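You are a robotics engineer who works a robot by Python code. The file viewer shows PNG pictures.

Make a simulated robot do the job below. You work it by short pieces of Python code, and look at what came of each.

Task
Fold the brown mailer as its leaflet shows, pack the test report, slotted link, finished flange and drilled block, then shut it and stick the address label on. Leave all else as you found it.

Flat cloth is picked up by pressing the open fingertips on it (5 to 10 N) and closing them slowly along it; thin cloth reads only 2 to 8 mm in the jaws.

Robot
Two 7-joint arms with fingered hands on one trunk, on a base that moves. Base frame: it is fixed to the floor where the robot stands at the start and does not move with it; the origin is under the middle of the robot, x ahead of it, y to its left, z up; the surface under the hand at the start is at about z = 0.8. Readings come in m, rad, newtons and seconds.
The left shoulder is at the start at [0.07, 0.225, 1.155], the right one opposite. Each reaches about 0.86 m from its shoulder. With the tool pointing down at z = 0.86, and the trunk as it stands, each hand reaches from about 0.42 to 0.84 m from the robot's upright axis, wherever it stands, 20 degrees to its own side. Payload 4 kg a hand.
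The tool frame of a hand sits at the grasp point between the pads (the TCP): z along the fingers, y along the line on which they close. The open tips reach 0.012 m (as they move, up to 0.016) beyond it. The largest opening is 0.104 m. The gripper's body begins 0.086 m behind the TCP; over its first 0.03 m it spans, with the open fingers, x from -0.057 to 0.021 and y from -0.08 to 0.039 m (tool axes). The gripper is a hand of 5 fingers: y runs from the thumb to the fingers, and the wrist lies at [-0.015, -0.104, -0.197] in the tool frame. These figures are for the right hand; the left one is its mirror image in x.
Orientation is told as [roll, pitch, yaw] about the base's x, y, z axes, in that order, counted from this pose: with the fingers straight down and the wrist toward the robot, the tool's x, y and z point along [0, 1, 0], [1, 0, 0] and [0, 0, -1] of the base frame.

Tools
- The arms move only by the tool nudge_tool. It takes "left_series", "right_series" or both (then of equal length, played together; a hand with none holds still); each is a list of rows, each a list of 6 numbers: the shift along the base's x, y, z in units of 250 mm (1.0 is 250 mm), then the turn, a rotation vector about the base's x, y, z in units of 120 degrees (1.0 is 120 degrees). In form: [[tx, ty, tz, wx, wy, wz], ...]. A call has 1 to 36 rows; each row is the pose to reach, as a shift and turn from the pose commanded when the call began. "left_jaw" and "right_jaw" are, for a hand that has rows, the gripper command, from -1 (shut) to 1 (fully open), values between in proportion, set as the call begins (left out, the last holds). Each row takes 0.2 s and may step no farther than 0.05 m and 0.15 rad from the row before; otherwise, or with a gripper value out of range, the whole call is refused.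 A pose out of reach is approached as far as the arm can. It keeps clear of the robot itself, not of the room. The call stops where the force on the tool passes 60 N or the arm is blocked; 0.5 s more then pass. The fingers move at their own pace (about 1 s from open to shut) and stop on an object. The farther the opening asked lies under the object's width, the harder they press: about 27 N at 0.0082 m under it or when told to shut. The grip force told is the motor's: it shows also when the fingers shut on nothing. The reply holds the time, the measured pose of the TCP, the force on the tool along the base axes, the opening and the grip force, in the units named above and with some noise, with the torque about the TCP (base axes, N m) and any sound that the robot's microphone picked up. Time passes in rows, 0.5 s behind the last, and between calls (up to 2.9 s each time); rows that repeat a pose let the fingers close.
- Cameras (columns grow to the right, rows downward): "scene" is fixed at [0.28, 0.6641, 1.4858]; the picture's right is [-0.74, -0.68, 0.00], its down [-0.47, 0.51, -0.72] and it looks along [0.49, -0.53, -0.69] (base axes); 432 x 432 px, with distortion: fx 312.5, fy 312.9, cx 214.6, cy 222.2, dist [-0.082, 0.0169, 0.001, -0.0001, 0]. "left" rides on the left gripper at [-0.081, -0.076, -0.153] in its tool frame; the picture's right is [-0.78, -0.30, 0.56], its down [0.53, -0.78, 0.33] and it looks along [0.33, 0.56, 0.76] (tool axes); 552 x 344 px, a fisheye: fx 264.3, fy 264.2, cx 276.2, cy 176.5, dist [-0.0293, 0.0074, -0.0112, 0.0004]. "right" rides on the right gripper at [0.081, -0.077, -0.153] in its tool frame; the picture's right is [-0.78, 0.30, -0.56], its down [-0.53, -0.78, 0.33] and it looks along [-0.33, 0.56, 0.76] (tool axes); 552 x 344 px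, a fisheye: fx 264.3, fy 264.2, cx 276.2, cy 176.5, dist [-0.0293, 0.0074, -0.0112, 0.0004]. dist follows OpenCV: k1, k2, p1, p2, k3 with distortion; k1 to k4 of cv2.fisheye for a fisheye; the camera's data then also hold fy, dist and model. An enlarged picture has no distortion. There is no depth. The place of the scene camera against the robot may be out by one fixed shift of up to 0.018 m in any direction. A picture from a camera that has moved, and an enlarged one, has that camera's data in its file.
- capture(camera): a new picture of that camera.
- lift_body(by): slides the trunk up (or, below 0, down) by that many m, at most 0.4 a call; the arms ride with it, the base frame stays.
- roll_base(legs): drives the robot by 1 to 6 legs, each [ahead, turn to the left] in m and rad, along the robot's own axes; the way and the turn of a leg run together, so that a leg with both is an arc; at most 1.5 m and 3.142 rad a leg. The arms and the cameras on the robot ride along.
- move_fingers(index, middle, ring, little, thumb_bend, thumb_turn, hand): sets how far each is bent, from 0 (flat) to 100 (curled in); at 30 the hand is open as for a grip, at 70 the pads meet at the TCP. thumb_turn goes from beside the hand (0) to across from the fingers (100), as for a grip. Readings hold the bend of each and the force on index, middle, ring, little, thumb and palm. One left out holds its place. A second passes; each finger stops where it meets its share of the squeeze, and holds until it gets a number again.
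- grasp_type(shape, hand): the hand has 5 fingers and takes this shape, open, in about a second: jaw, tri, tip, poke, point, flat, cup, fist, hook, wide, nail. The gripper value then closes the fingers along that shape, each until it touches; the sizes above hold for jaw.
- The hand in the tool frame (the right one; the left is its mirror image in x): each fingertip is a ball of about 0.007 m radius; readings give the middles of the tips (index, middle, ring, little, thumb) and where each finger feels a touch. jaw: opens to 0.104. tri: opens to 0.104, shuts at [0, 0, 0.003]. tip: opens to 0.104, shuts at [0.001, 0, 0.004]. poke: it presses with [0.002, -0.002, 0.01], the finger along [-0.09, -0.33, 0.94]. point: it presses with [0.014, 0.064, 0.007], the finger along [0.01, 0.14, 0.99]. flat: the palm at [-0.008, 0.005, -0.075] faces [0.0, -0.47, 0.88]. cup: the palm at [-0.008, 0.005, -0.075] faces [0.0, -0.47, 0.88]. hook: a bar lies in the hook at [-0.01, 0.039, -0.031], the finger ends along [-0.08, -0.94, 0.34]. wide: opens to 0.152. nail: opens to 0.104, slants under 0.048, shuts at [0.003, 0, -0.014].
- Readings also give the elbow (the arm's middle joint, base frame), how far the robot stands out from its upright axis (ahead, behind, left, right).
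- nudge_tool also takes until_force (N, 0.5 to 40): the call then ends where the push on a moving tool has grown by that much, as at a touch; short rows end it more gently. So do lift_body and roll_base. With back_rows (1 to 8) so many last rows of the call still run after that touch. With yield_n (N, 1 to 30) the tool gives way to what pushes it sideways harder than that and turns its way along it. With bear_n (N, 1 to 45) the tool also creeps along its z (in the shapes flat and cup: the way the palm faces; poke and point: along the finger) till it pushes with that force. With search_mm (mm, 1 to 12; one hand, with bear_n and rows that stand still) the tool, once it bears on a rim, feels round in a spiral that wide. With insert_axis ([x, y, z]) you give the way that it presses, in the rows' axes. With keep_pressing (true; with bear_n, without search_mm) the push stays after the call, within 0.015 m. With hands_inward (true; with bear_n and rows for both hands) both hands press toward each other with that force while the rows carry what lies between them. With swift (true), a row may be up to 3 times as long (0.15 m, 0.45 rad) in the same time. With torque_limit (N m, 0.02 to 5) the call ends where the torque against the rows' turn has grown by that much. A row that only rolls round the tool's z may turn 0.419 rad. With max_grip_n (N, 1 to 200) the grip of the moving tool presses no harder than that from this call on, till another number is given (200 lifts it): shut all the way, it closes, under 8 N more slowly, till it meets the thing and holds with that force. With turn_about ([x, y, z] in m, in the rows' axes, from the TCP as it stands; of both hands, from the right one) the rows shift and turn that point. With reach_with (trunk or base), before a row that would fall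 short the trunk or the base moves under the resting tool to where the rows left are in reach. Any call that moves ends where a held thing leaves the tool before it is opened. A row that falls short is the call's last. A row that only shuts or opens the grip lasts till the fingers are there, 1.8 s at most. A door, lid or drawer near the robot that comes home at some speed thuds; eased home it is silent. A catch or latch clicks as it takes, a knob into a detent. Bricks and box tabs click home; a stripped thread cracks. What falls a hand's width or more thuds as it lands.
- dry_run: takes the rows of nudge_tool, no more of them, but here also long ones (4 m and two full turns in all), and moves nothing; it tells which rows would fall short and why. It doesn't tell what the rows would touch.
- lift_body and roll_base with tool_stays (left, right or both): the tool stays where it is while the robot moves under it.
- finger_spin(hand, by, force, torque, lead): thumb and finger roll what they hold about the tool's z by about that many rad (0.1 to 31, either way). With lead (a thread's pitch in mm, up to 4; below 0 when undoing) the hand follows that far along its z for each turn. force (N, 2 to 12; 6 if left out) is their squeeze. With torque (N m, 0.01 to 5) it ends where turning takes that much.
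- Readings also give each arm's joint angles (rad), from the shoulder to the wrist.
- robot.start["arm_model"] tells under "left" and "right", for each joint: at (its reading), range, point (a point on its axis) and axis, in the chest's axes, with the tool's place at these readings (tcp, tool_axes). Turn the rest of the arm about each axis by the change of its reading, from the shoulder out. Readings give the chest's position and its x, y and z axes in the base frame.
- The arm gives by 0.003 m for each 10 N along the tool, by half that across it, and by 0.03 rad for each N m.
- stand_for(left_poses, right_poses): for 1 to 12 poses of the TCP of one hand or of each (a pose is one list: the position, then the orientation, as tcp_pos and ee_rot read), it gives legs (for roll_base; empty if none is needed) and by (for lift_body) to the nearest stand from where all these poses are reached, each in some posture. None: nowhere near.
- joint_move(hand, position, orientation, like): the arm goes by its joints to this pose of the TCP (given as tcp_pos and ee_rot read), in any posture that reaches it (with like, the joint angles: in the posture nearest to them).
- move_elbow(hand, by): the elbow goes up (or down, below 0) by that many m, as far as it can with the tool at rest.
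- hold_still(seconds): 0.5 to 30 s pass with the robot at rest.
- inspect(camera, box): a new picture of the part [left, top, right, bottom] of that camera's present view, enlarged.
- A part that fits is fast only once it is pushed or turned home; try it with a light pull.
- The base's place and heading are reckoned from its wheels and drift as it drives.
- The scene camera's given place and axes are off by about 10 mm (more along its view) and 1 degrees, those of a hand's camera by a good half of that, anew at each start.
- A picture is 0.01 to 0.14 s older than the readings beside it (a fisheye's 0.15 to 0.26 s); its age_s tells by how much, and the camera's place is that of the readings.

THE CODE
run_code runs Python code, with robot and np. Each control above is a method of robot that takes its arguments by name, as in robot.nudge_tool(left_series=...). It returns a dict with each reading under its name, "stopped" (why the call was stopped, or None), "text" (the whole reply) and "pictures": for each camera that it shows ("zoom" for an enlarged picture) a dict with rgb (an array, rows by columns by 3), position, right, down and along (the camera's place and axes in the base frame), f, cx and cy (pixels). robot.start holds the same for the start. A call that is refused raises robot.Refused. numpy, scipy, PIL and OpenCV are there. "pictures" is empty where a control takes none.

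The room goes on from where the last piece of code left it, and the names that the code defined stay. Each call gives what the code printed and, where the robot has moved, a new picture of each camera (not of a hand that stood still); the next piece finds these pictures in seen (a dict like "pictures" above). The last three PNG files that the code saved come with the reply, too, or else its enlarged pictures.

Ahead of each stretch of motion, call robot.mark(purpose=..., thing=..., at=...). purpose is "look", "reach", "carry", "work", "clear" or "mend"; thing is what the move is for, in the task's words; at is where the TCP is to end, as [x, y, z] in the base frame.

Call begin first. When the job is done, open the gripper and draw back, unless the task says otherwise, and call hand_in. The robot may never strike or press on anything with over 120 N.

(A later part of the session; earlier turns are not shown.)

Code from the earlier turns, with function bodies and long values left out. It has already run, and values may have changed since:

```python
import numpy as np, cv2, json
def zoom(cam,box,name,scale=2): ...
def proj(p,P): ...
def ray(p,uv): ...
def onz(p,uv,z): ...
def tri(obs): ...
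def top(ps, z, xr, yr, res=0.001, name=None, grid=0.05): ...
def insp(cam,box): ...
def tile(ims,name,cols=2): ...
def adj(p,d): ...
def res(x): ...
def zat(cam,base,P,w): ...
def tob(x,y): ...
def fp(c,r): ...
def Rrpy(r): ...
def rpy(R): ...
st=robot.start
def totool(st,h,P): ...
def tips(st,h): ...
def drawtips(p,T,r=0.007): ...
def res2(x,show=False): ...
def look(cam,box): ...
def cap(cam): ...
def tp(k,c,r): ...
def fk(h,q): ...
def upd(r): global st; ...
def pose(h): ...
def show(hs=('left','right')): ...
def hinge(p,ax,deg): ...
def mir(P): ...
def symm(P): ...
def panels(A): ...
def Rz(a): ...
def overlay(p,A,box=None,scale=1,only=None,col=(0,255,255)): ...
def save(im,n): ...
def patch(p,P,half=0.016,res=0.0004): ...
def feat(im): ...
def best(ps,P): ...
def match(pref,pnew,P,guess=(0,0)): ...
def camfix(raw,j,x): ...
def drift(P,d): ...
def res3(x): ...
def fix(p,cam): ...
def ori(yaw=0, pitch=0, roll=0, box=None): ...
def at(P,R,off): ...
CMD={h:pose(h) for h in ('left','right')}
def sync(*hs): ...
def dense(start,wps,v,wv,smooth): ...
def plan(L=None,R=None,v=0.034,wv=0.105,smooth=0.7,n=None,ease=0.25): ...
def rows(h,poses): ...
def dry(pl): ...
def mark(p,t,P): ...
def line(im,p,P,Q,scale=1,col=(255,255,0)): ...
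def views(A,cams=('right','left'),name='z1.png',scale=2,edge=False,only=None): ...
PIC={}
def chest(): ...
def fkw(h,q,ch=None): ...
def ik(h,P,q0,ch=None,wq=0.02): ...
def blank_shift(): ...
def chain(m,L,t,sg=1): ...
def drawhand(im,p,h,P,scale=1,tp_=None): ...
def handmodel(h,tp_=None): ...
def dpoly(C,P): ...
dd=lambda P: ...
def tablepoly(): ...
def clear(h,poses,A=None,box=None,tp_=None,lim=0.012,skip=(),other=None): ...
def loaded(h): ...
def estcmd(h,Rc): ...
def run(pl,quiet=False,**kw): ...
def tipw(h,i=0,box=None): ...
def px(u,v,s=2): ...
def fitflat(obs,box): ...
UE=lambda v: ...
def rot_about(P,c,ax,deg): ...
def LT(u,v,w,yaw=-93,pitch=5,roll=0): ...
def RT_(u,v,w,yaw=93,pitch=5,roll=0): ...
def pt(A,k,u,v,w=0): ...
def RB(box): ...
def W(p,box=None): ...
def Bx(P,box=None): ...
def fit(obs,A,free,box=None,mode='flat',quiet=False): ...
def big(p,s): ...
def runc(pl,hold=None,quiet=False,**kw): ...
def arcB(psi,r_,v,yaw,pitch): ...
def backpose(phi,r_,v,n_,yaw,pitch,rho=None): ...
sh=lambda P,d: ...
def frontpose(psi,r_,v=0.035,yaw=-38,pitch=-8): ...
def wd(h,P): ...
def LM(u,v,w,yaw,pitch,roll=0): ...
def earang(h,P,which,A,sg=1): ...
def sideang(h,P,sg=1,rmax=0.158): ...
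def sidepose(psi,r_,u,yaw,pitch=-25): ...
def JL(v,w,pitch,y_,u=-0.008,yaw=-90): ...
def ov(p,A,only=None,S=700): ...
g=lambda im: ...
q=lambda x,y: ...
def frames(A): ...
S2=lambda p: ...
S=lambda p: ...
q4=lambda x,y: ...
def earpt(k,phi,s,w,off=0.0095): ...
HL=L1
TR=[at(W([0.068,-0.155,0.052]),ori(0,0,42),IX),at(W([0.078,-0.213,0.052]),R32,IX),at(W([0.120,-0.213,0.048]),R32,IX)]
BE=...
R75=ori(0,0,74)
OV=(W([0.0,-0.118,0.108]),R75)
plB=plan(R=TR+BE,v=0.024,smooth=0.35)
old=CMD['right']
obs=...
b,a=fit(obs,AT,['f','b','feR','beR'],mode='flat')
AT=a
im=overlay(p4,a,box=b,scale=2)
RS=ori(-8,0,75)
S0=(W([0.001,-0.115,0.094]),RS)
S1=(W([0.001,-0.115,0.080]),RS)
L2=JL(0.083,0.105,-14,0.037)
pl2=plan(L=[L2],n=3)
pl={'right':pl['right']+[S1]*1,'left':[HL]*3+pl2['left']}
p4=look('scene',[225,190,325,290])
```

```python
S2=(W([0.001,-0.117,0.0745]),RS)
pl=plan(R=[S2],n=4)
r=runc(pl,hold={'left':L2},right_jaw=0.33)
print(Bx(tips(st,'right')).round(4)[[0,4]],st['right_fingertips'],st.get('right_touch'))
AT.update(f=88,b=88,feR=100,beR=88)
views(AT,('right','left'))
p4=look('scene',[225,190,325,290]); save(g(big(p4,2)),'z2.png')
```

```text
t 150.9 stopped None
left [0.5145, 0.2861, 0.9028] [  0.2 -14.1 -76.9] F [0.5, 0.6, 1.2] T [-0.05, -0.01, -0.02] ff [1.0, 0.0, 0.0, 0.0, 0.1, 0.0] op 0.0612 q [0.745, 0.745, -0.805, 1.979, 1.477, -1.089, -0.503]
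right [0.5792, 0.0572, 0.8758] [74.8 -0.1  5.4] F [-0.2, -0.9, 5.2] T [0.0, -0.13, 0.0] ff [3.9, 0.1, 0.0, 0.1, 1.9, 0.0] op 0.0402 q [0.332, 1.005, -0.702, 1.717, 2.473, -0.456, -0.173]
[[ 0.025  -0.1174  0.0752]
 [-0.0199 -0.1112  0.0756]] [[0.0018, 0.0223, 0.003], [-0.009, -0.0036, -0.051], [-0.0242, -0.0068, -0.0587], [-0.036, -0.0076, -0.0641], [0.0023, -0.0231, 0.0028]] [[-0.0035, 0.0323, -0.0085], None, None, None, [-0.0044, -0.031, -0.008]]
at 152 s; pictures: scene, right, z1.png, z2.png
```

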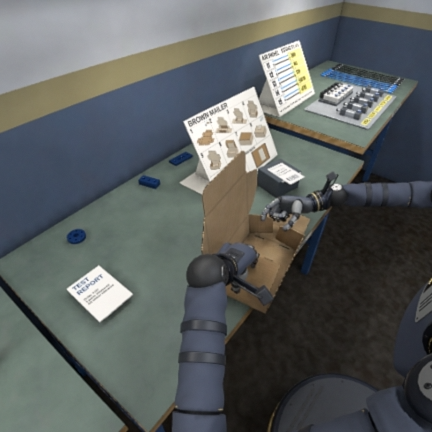

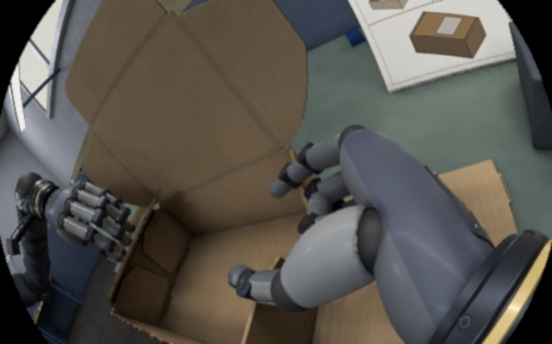

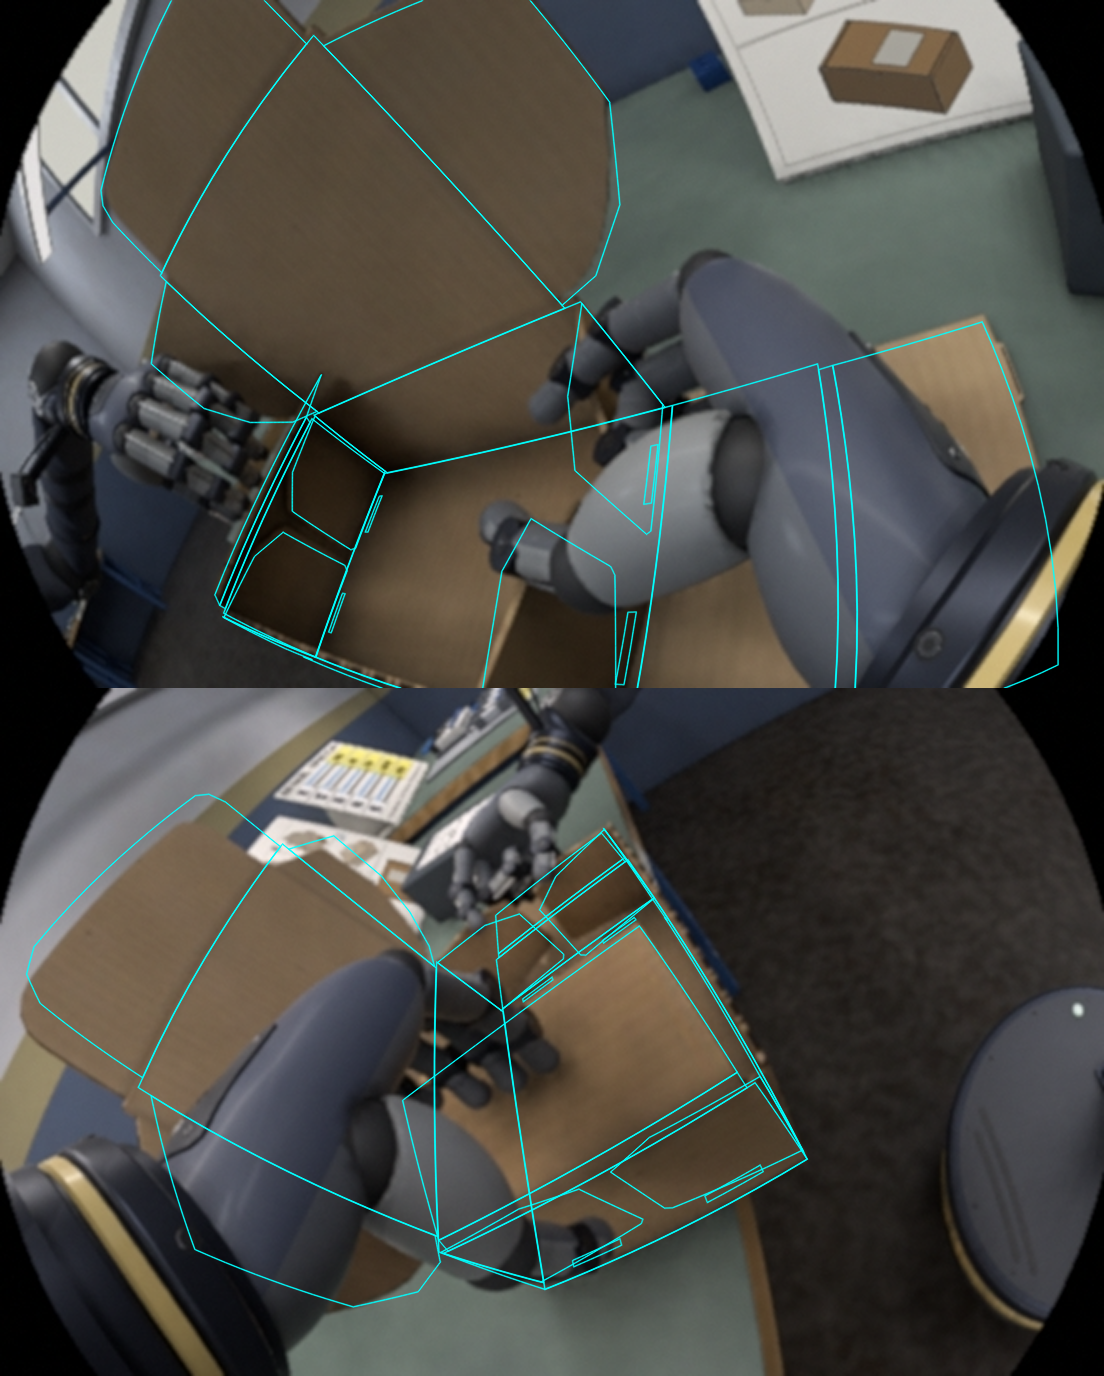

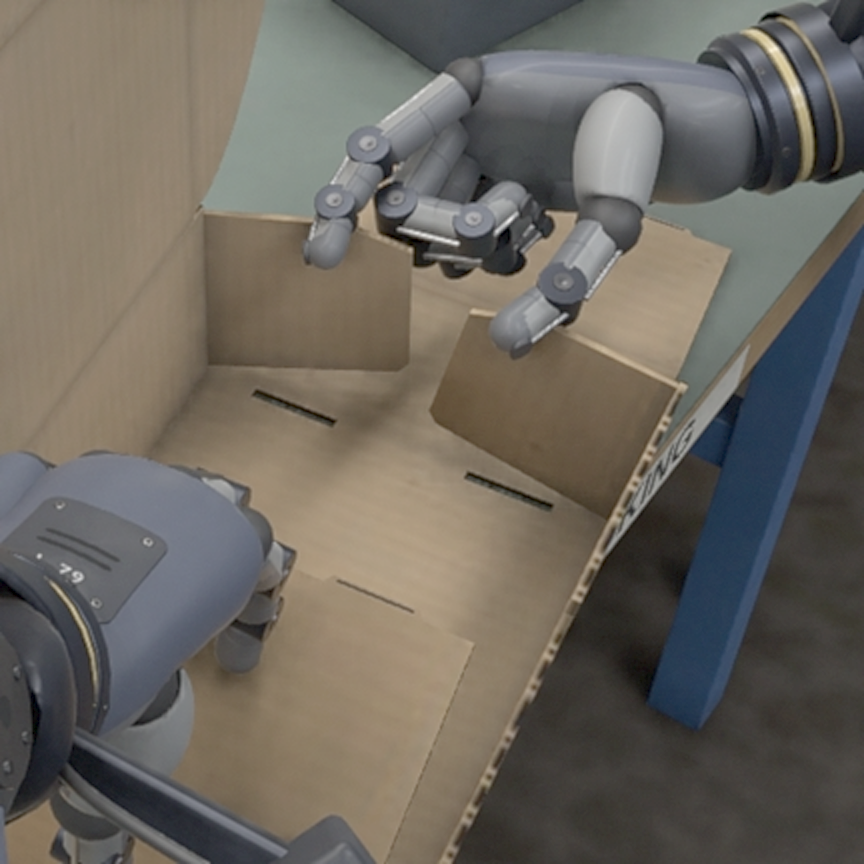

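```python
AT.update(f=88,b=88,lid=0)
C1=[JL(0.072,0.092,-14,0.037,u=-0.014),JL(0.066,0.077,-12,0.037,u=-0.018),JL(0.066,0.062,-8,0.037,u=-0.018)]
C2=[JL(0.078,0.042,-3,0.028,u=-0.018)]
C3=[(W([-0.018,0.121,0.036]),ori(-90,0))]
T0=np.array(st['left_fingertips'])
def tipsat(y):
    T=T0.copy(); T[:4,1]+=y-0.037; T[4,1]=-y; return T
for Ps,y in ((C1,0.037),(C2,0.028),(C3,0.013)):
    for P in Ps:
        T=Bx(P[0]+tipsat(y)@P[1].T)
        print(T[1].round(3),T[4].round(3),{k:(float(v[0]),v[1]) for k,v in clear('left',[P],dict(AT,oL=90,feL=90,beL=90),tp_=tipsat(y),skip=('iL',),lim=0.015).items()})
dry(plan(L=C1+C2+C3))
```

```text
[-0.003  0.073  0.093] [-0.014  0.144  0.076] {'oL': (11.5, 'thumb3'), 'sL': (11.5, 'thumb3'), 'dL': (13.3, 'palm')}
[-0.007  0.067  0.078] [-0.018  0.139  0.064] {'feL': (10.3, 'thumb3'), 'oL': (6.0, 'thumb3'), 'sL': (11.1, 'thumb3')}
[-0.007  0.067  0.063] [-0.018  0.14   0.054] {'feL': (11.1, 'thumb3'), 'oL': (6.8, 'thumb3')}
[-0.007  0.079  0.043] [-0.018  0.134  0.041] {'feL': (5.5, 'thumb3'), 'oL': (1.2, 'thumb3'), 'sL': (13.2, 'thumb2')}
[-0.007  0.109  0.032] [-0.018  0.134  0.033] {'beL': (7.2, 'ring3'), 'feL': (4.8, 'index3'), 'oL': (1.2, 'thumb3')}
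DRY every row is in reach
left fingertips at the last pose, as now bent (base frame): [[0.506, 0.247, 0.834], [0.523, 0.251, 0.834], [0.539, 0.254, 0.838], [0.554, 0.256, 0.85], [0.495, 0.321, 0.835]]
at 152 s; pictures: scene
```

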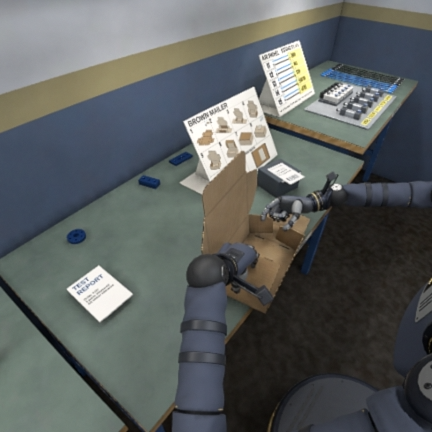

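```python
S3=(W([0.001,-0.116,0.070]),RS)
pl=plan(L=C1,n=6); pr=plan(R=[S3],n=2); pl['right']=pr['right']+[S3]*4
mark('work','left inner wall of the mailer',C1[-1][0])
r=runc(pl)
print(Bx(tips(st,'right')).round(4)[[0,4]],st.get('right_touch')); print(Bx(tips(st,'left')).round(4))
AT.update(f=90,b=90,oL=88,iL=122,feL=90,beL=90,feR=92,beR=82)
views(AT,('right','left'))
```

```text
right off by [ 0.0023 -0.0019  0.0063] 0.005
t 153.4 stopped None
left [0.5079, 0.2687, 0.8646] [  0.2  -8.  -76.8] F [-1.3, -1.2, 1.7] T [-0.09, -0.03, -0.04] ff [0.1, 1.6, 0.1, 0.0, 0.0, 0.0] op 0.0606 q [0.754, 0.675, -0.901, 1.957, 1.328, -1.122, -0.422]
right [0.5797, 0.0566, 0.8779] [75.  -0.3  5.3] F [0.1, -1.5, 14.8] T [-0.15, 0.0, -0.1] ff [7.2, 0.0, 0.1, 0.0, 8.5, 0.0] op 0.0624 q [0.333, 1.002, -0.702, 1.716, 2.471, -0.454, -0.171]
[[ 0.0429 -0.1188  0.0769]
 [-0.0326 -0.1085  0.0826]] [[-0.0016, 0.0428, -0.01], None, None, None, [0.0014, -0.0426, -0.0077]]
[[-0.0237  0.0676  0.064 ]
 [-0.0064  0.0662  0.0642]
 [ 0.0102  0.0667  0.0687]
 [ 0.0244  0.0673  0.08  ]
 [-0.0177  0.1419  0.0548]]
at 153 s; pictures: scene, left, z1.png
```

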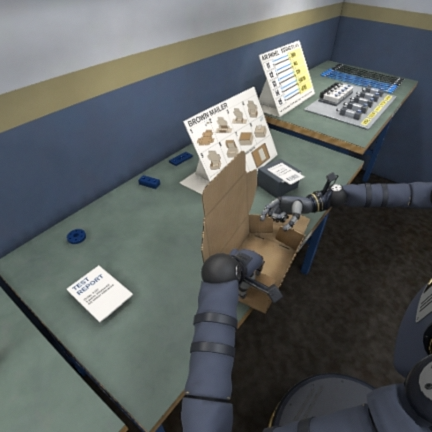

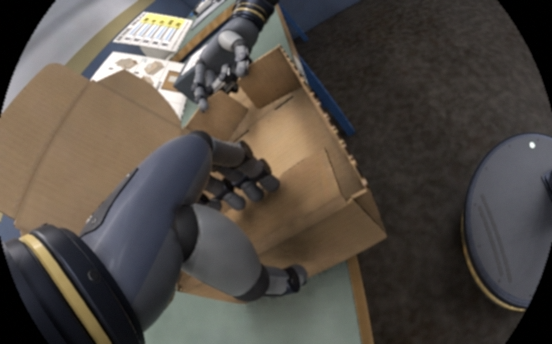

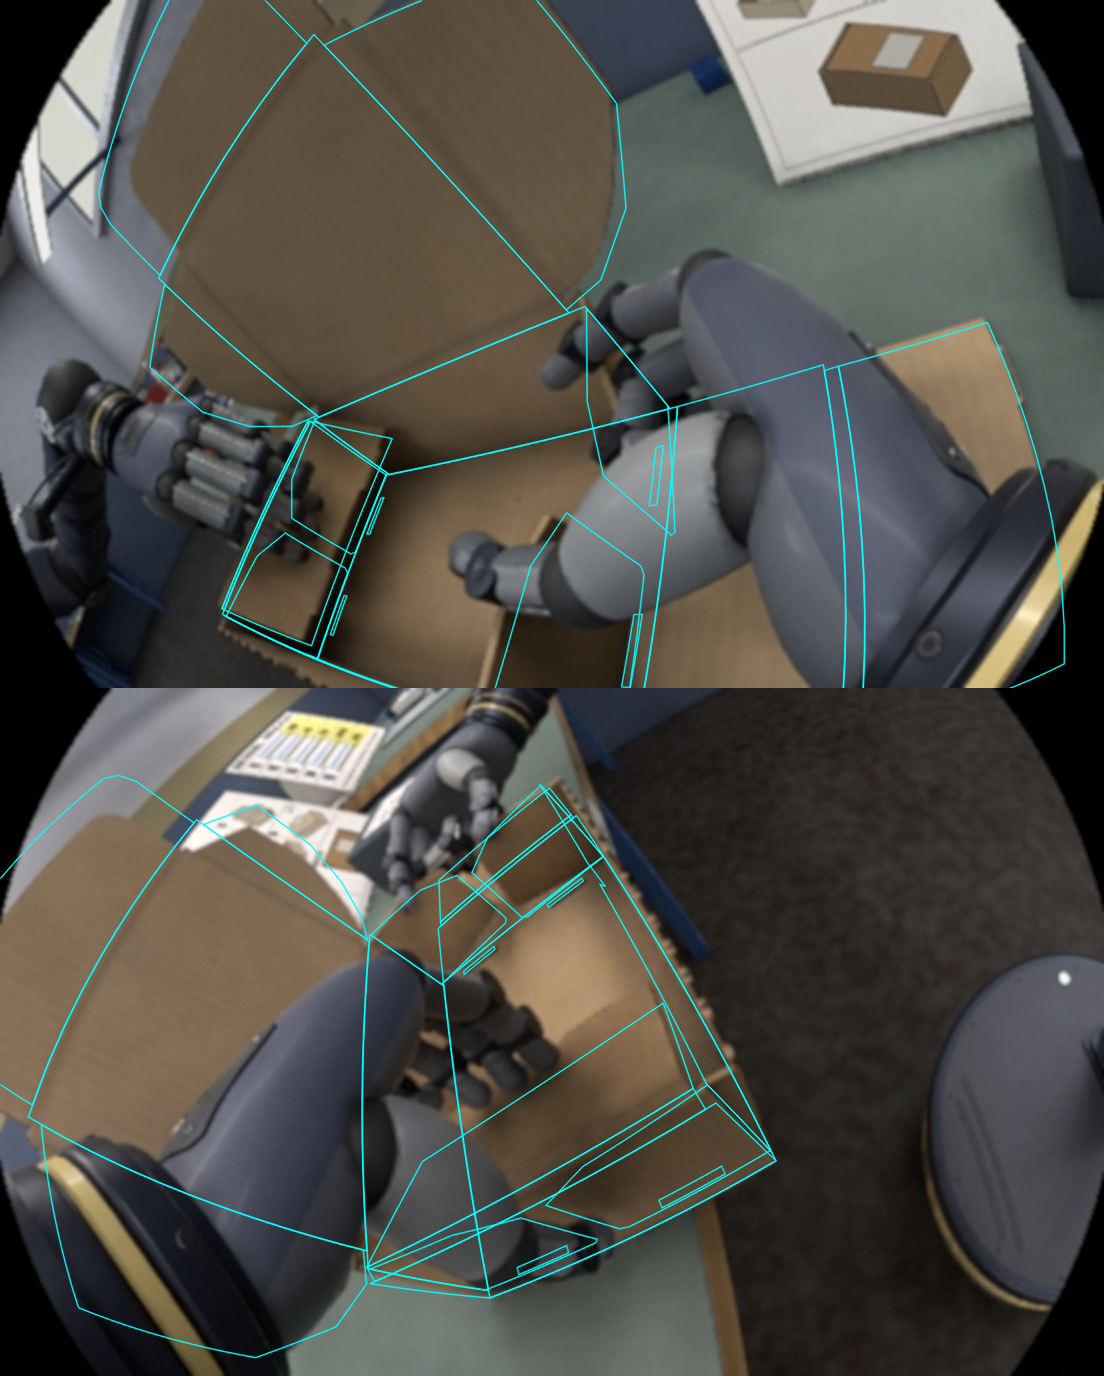

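```python
r=runc(plan(L=[JL(0.072,0.050,-5,0.028,u=-0.018),JL(0.079,0.042,-3,0.028,u=-0.018)],n=3),hold={'right':S3},left_jaw=-0.2,quiet=True)
print(st['left_ft_force'],st['left_finger forces'],st['left_opening'],st['stopped']); print(Bx(tips(st,'left')).round(4)[[1,4]])
if np.linalg.norm(st['left_ft_force'])<8:
    r=runc({'left':plan(L=C3,n=3)['left']+[C3[-1]]*3},hold={'right':S3},left_jaw=-1,max_grip_n=7.5)
    print(Bx(tips(st,'left')).round(4))
AT.update(oL=90,iL=178)
views(AT,('right','left'))
```

```text
left off by [-0.0022 -0.0007  0.0025] 0.006
right off by [ 0.0024 -0.0021  0.0062] 0.005
[-0.6, -1.2, 1.6] [1.0, 0.0, 0.8, 0.0, 0.8, 0.0] 0.0492 None
[[-0.0093  0.0713  0.0455]
 [-0.0205  0.1333  0.0445]]
left off by [-0.0005 -0.0052  0.004 ] 0.016
right off by [ 0.0027 -0.0028  0.0071] 0.008
t 156.4 stopped None
left [0.5035, 0.2795, 0.8416] [  0.5  -0.7 -76.9] F [2.8, -7.9, 6.3] T [-0.17, -0.09, -0.01] ff [6.2, 3.5, 1.5, 0.1, 0.7, 0.0] op 0.037 q [0.782, 0.665, -0.962, 1.936, 1.26, -1.199, -0.391]
right [0.5801, 0.0557, 0.8787] [74.9 -0.4  5.2] F [2.6, -0.4, 15.6] T [-0.14, 0.04, -0.1] ff [7.5, 0.2, 0.1, 0.0, 8.8, 0.1] op 0.062 q [0.333, 1.002, -0.7, 1.716, 2.471, -0.454, -0.171]
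[[-0.0258  0.0873  0.0364]
 [-0.0088  0.0875  0.0358]
 [ 0.008   0.0888  0.0402]
 [ 0.0233  0.0901  0.0531]
 [-0.0197  0.1334  0.0377]]
at 156 s; pictures: scene, left, z1.png
```

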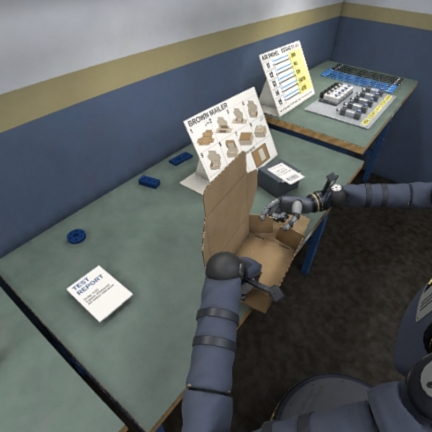

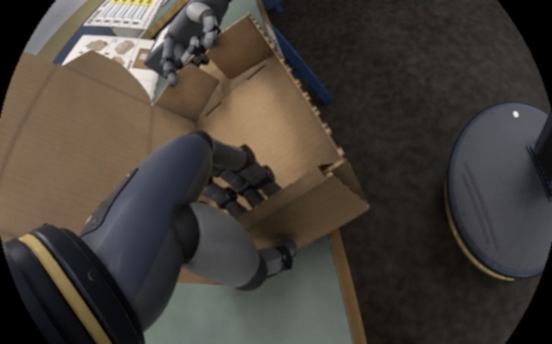

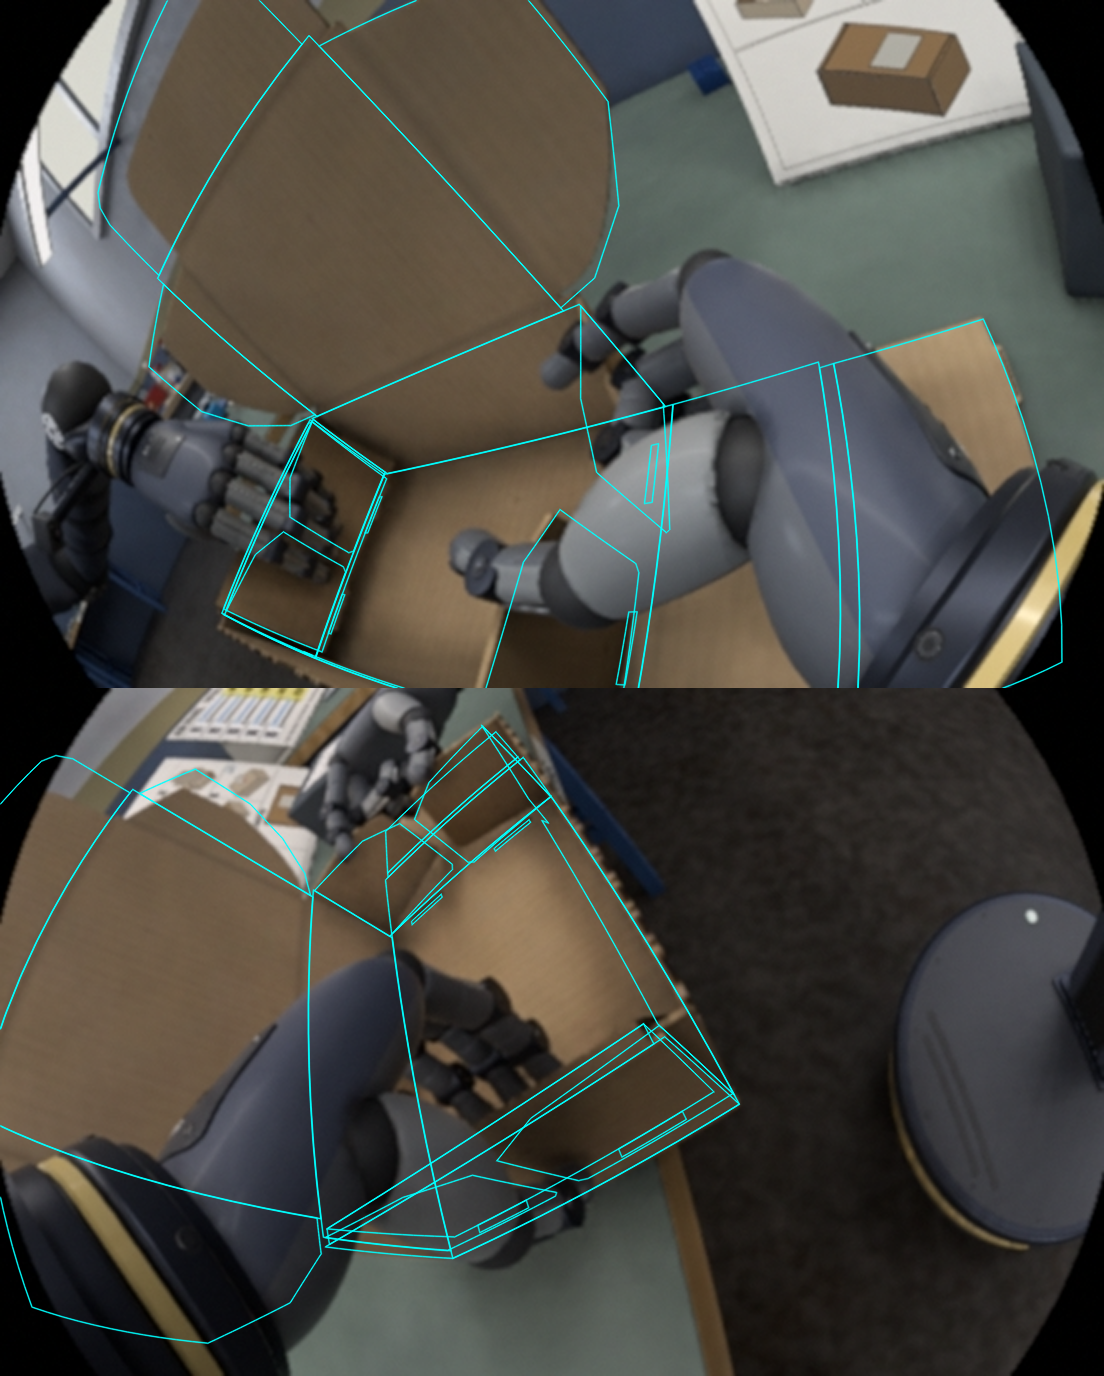

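```python
p1=look('left',[280,130,390,240]); p2=look('right',[95,195,225,335]); p3=look('left',[130,240,240,330]); p4=look('scene',[230,260,300,330])
S=lambda p:g(big(p,700/max(p['rgb'].shape[:2])))
tile([S(p1),g(S(p2)),S(p3),S(p4)],'z1.png',2)
print(st['left_touch'],st['left_bend'],st['left_gripper_force'])
```

```text
[[-0.0063, 0.0232, 0.0055], [0.0102, 0.0255, 0.0062], [0.028, 0.0228, 0.0025], None, [-0.0001, -0.011, 0.0018]] [54.0, 53.0, 55.0, 57.0, 60.0, 100.0] 7.6
at 156 s; pictures: z1.png
```

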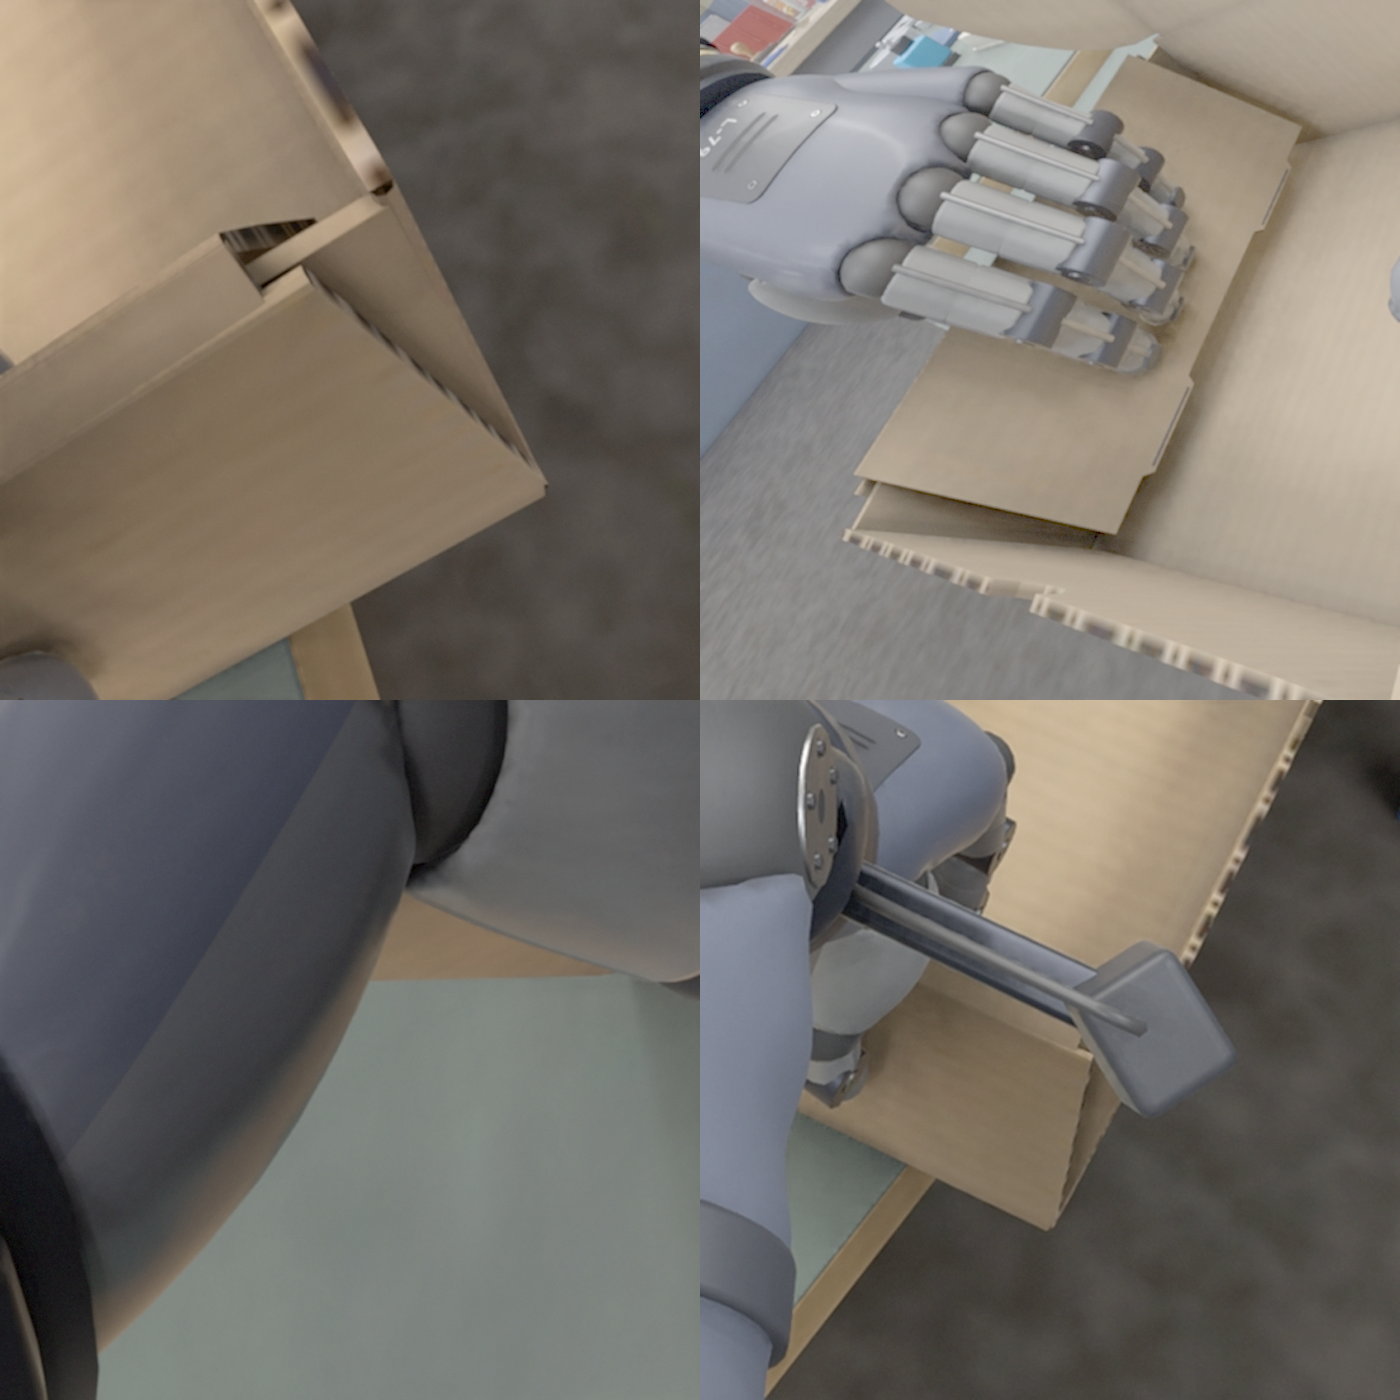

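```python
C4=(W([-0.018,0.119,0.036]),ori(-90,0))
r=runc({'left':[C4]*5},hold={'right':S3},left_jaw=-1,right_jaw=0.0,max_grip_n=18)
print(Bx(tips(st,'left')).round(4)); print(Bx(tips(st,'right')).round(4)[[0,4]])
p1=look('left',[280,130,390,240]); p2=look('right',[95,195,225,335])
tile([S(p1),g(S(p2))],'z1.png',2)
```

```text
left off by [-0.0014 -0.0029  0.0035] 0.013
right off by [ 0.001  -0.0011  0.0057] 0.009
t 157.9 stopped None
left [0.5031, 0.2798, 0.8411] [  0.4  -0.6 -76.8] F [2.1, -4.4, 6.4] T [-0.18, -0.02, -0.05] ff [10.4, 5.1, 1.1, 0.1, 11.6, 0.0] op 0.0329 q [0.784, 0.66, -0.963, 1.934, 1.257, -1.203, -0.387]
right [0.5784, 0.0574, 0.8773] [74.8 -0.5  5.3] F [-1.0, -1.8, 13.6] T [-0.22, -0.08, -0.05] ff [5.8, 5.9, 0.0, 0.0, 6.9, 0.0] op 0.0377 q [0.33, 1.002, -0.7, 1.717, 2.471, -0.454, -0.175]
[[-0.0264  0.0912  0.036 ]
 [-0.009   0.0903  0.0363]
 [ 0.0064  0.0902  0.0399]
 [ 0.0228  0.0923  0.0511]
 [-0.0197  0.133   0.0374]]
[[ 0.0287 -0.1164  0.077 ]
 [-0.0234 -0.1088  0.08  ]]
at 159 s; pictures: scene, right, left, z1.png
```

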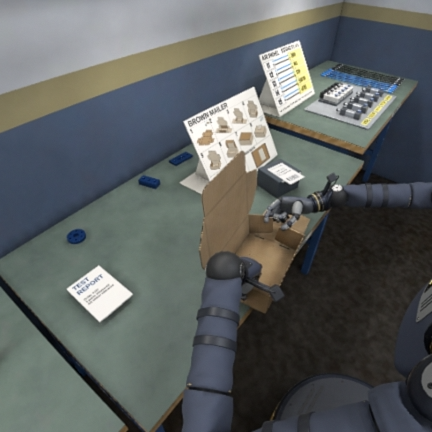

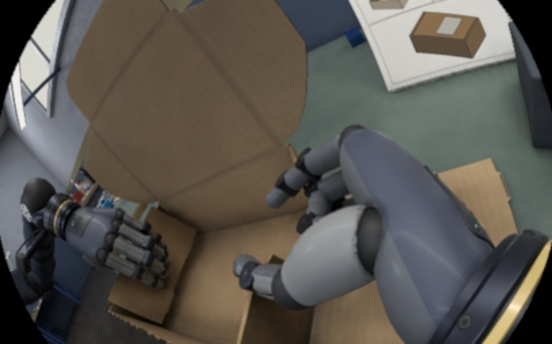

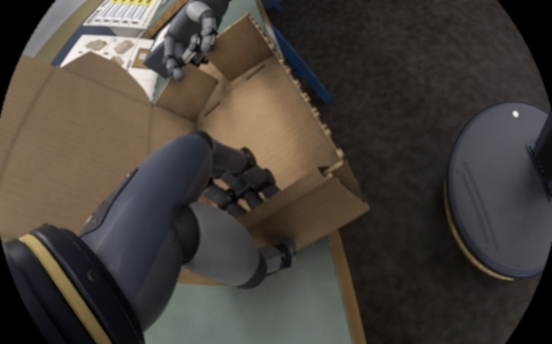

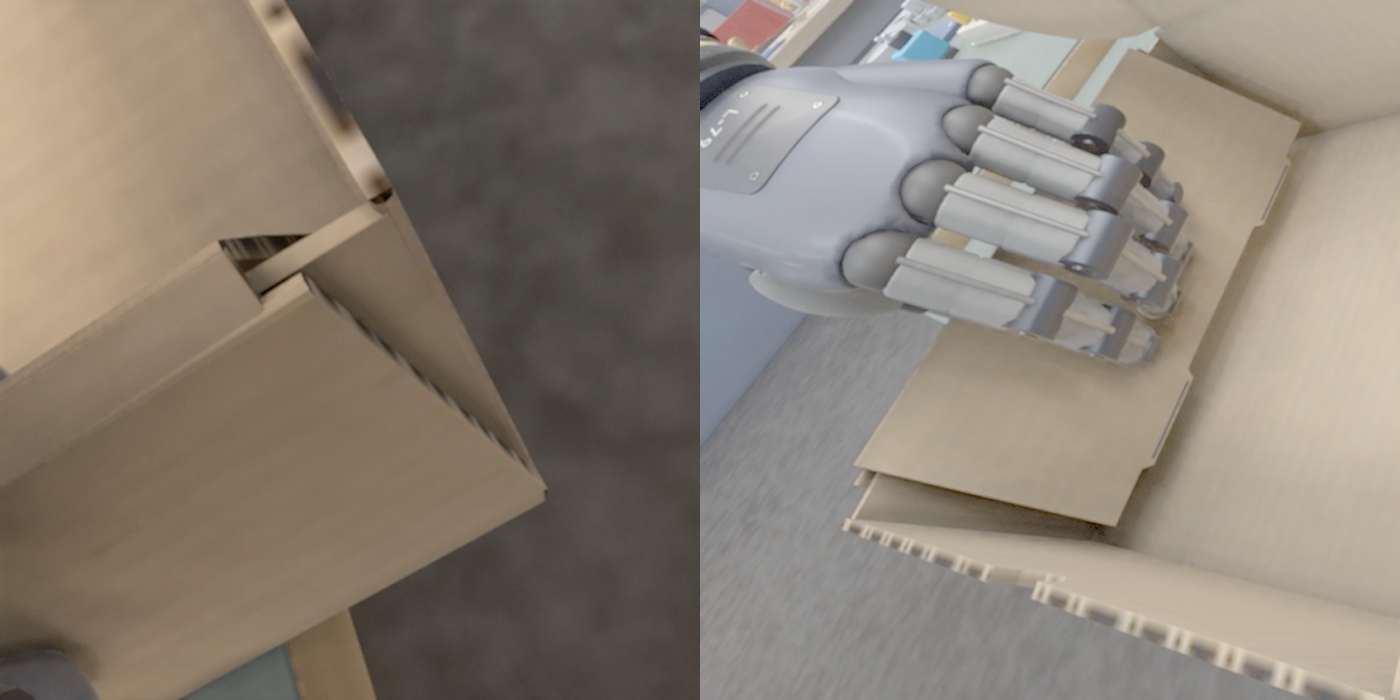

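```python
print(st['right_touch'],st['right_fingertips'],st['right_bend'])
C2b=(W([-0.018,0.108,0.042]),ori(-90,-2))
mark('mend','left inner wall of the mailer',C2b[0])
r=runc({'left':plan(L=[C2b],n=2)['left']+[C2b]},hold={'right':S3},left_jaw=-0.15)
print(Bx(tips(st,'left')).round(4)[[1,4]]); print(Bx(tips(st,'right')).round(4)[[0,4]]); print(st['right_touch'])
p1=look('left',[280,130,390,240]); p2=look('right',[95,195,225,335]); p4=look('scene',[225,190,325,290]); p3=look('right',[230,130,350,250])
tile([S(p1),g(S(p2)),S(p4),g(S(p3))],'z1.png',2)
```

```text
[[-0.0025, 0.0378, -0.0141], [-0.0133, 0.0224, -0.0242], None, None, [-0.0008, -0.0331, -0.0047]] [[0.0023, 0.0266, 0.0042], [-0.0086, -0.0041, -0.0527], [-0.0246, -0.0064, -0.0598], [-0.0373, -0.0077, -0.0661], [0.0056, -0.0261, 0.0035]] [55.0, 97.0, 98.0, 99.0, 56.0, 97.0]
right off by [ 0.0008 -0.0015  0.0051] 0.013
t 160.9 stopped None
left [0.5052, 0.2734, 0.8422] [  0.3  -2.2 -76.7] F [1.1, -1.8, 0.7] T [0.02, 0.02, 0.01] ff [0.6, 0.6, 0.0, 0.0, 0.1, 0.0] op 0.0467 q [0.777, 0.648, -0.956, 1.927, 1.257, -1.182, -0.387]
right [0.5782, 0.057, 0.8767] [74.6 -0.6  5.3] F [-5.3, -2.5, 13.4] T [-0.24, -0.21, -0.05] ff [7.6, 6.9, 0.0, 0.0, 4.5, 0.1] op 0.0418 q [0.328, 1.004, -0.698, 1.719, 2.47, -0.452, -0.178]
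[[-0.0091  0.0781  0.0375]
 [-0.0188  0.1393  0.0366]]
[[ 0.0283 -0.1168  0.0766]
 [-0.0282 -0.1097  0.0779]]
[[-0.004, 0.0379, -0.0135], [-0.0141, 0.0211, -0.0239], None, None, [-0.0004, -0.0338, -0.0064]]
at 161 s; pictures: scene, left, z1.png
```

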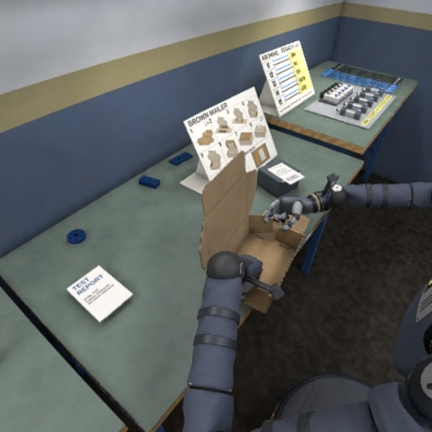

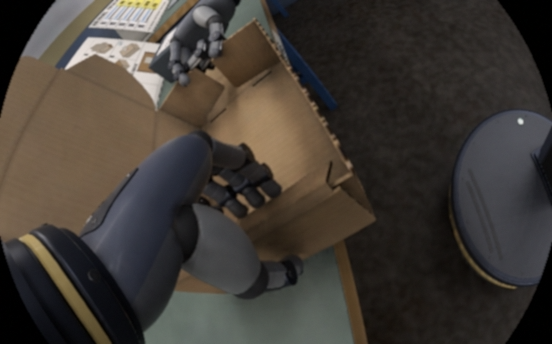

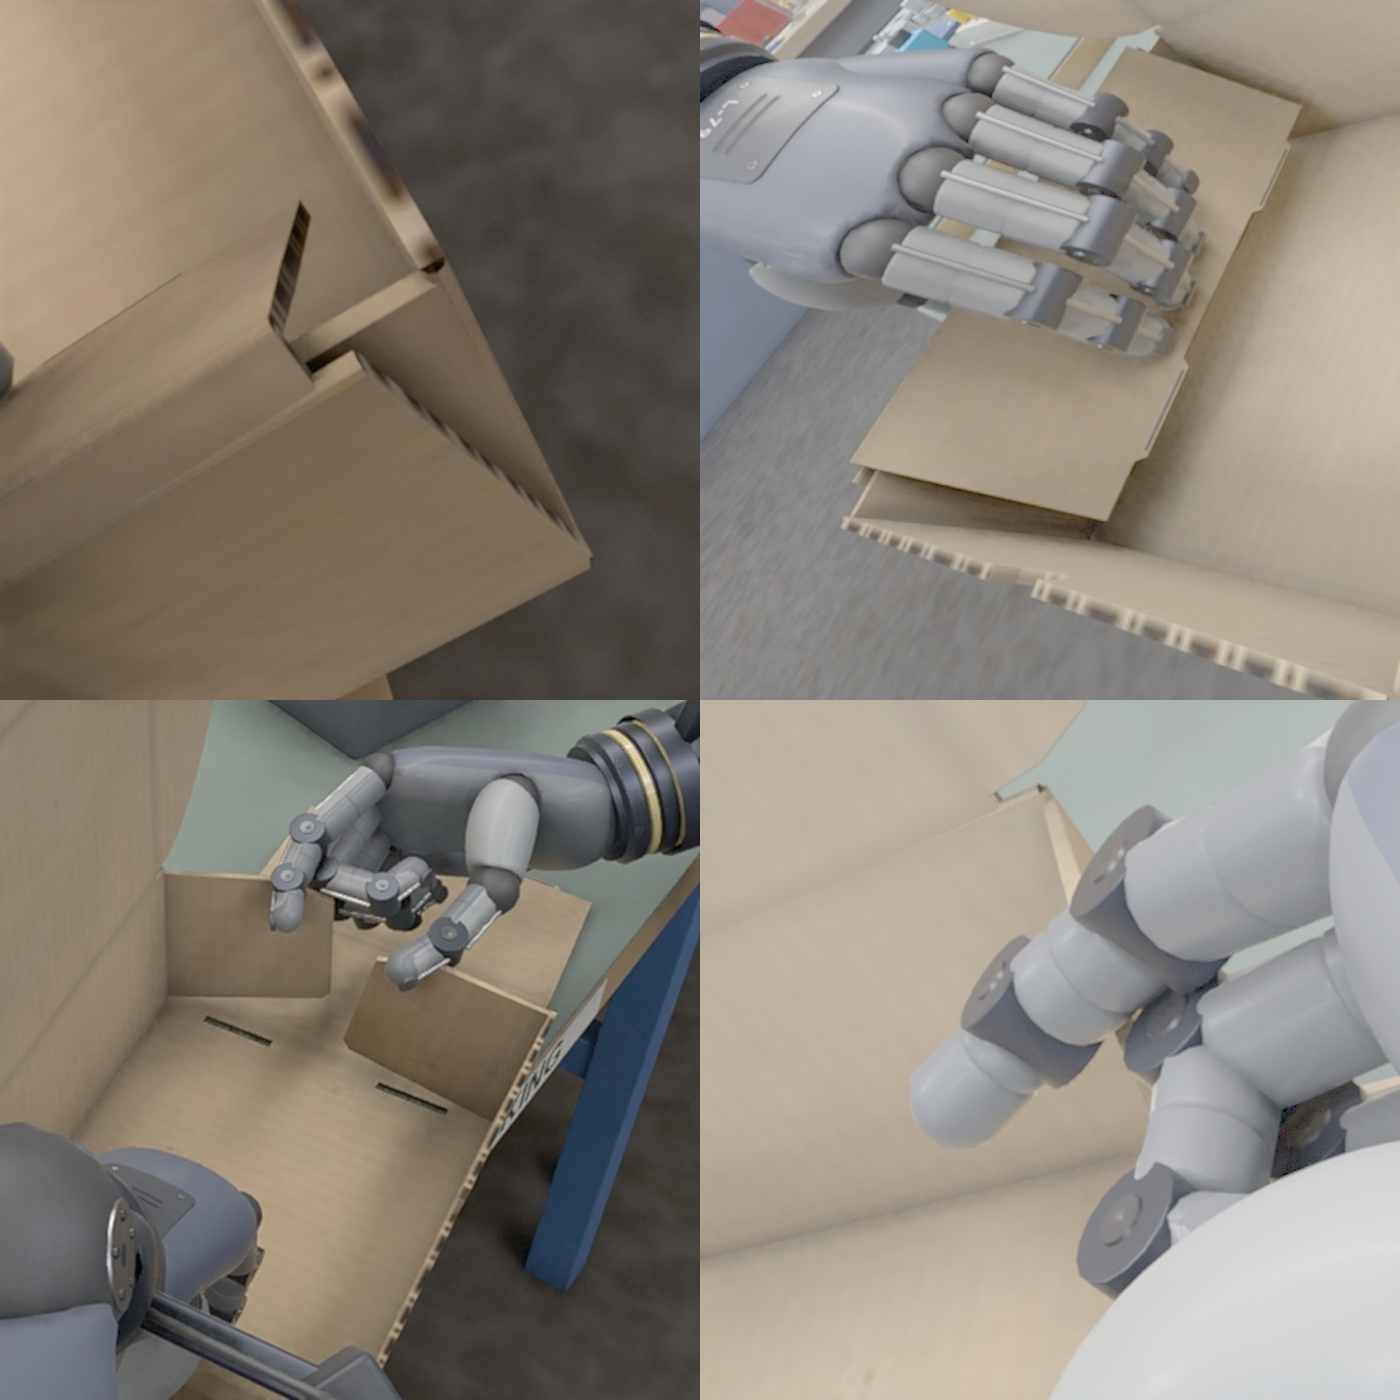

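```python
S4=(W([-0.009,-0.111,0.066]),ori(-8,0,79))
mark('work','front and back walls of the mailer',S4[0])
pl=plan(R=[S4],n=3); pl['right']+= [S4]*2
r=runc(pl,right_jaw=-1)
print(Bx(tips(st,'right')).round(4)[[0,4]]); print(st['right_touch'])
p1=look('left',[280,130,390,240]); p2=look('right',[85,185,225,335]); p4=look('scene',[225,190,325,290]); p3=look('right',[230,130,350,250])
tile([S(p1),g(S(p2)),S(p4),g(S(p3))],'z1.png',2)
```

```text
t 162.4 stopped None
left [0.5078, 0.2731, 0.8425] [  0.2  -2.2 -76.7] F [0.5, 0.3, 0.9] T [-0.04, -0.04, 0.02] ff [0.6, 0.2, 0.0, 0.1, 0.0, 0.1] op 0.0449 q [0.778, 0.648, -0.956, 1.927, 1.258, -1.183, -0.387]
right [0.5686, 0.0613, 0.8675] [78.9 -0.1  5.7] F [1.6, -0.5, 4.4] T [0.01, 0.05, 0.0] ff [0.2, 0.0, 0.1, 0.0, 0.0, 0.0] op 0.0096 q [0.206, 0.925, -0.567, 1.698, 2.456, -0.522, -0.197]
[[-0.0012 -0.1097  0.0691]
 [-0.0112 -0.1094  0.0702]]
[[-0.004, 0.0379, -0.0135], [-0.0141, 0.0211, -0.0239], None, None, [-0.0004, -0.0338, -0.0064]]
at 162 s; pictures: scene, right, z1.png
```

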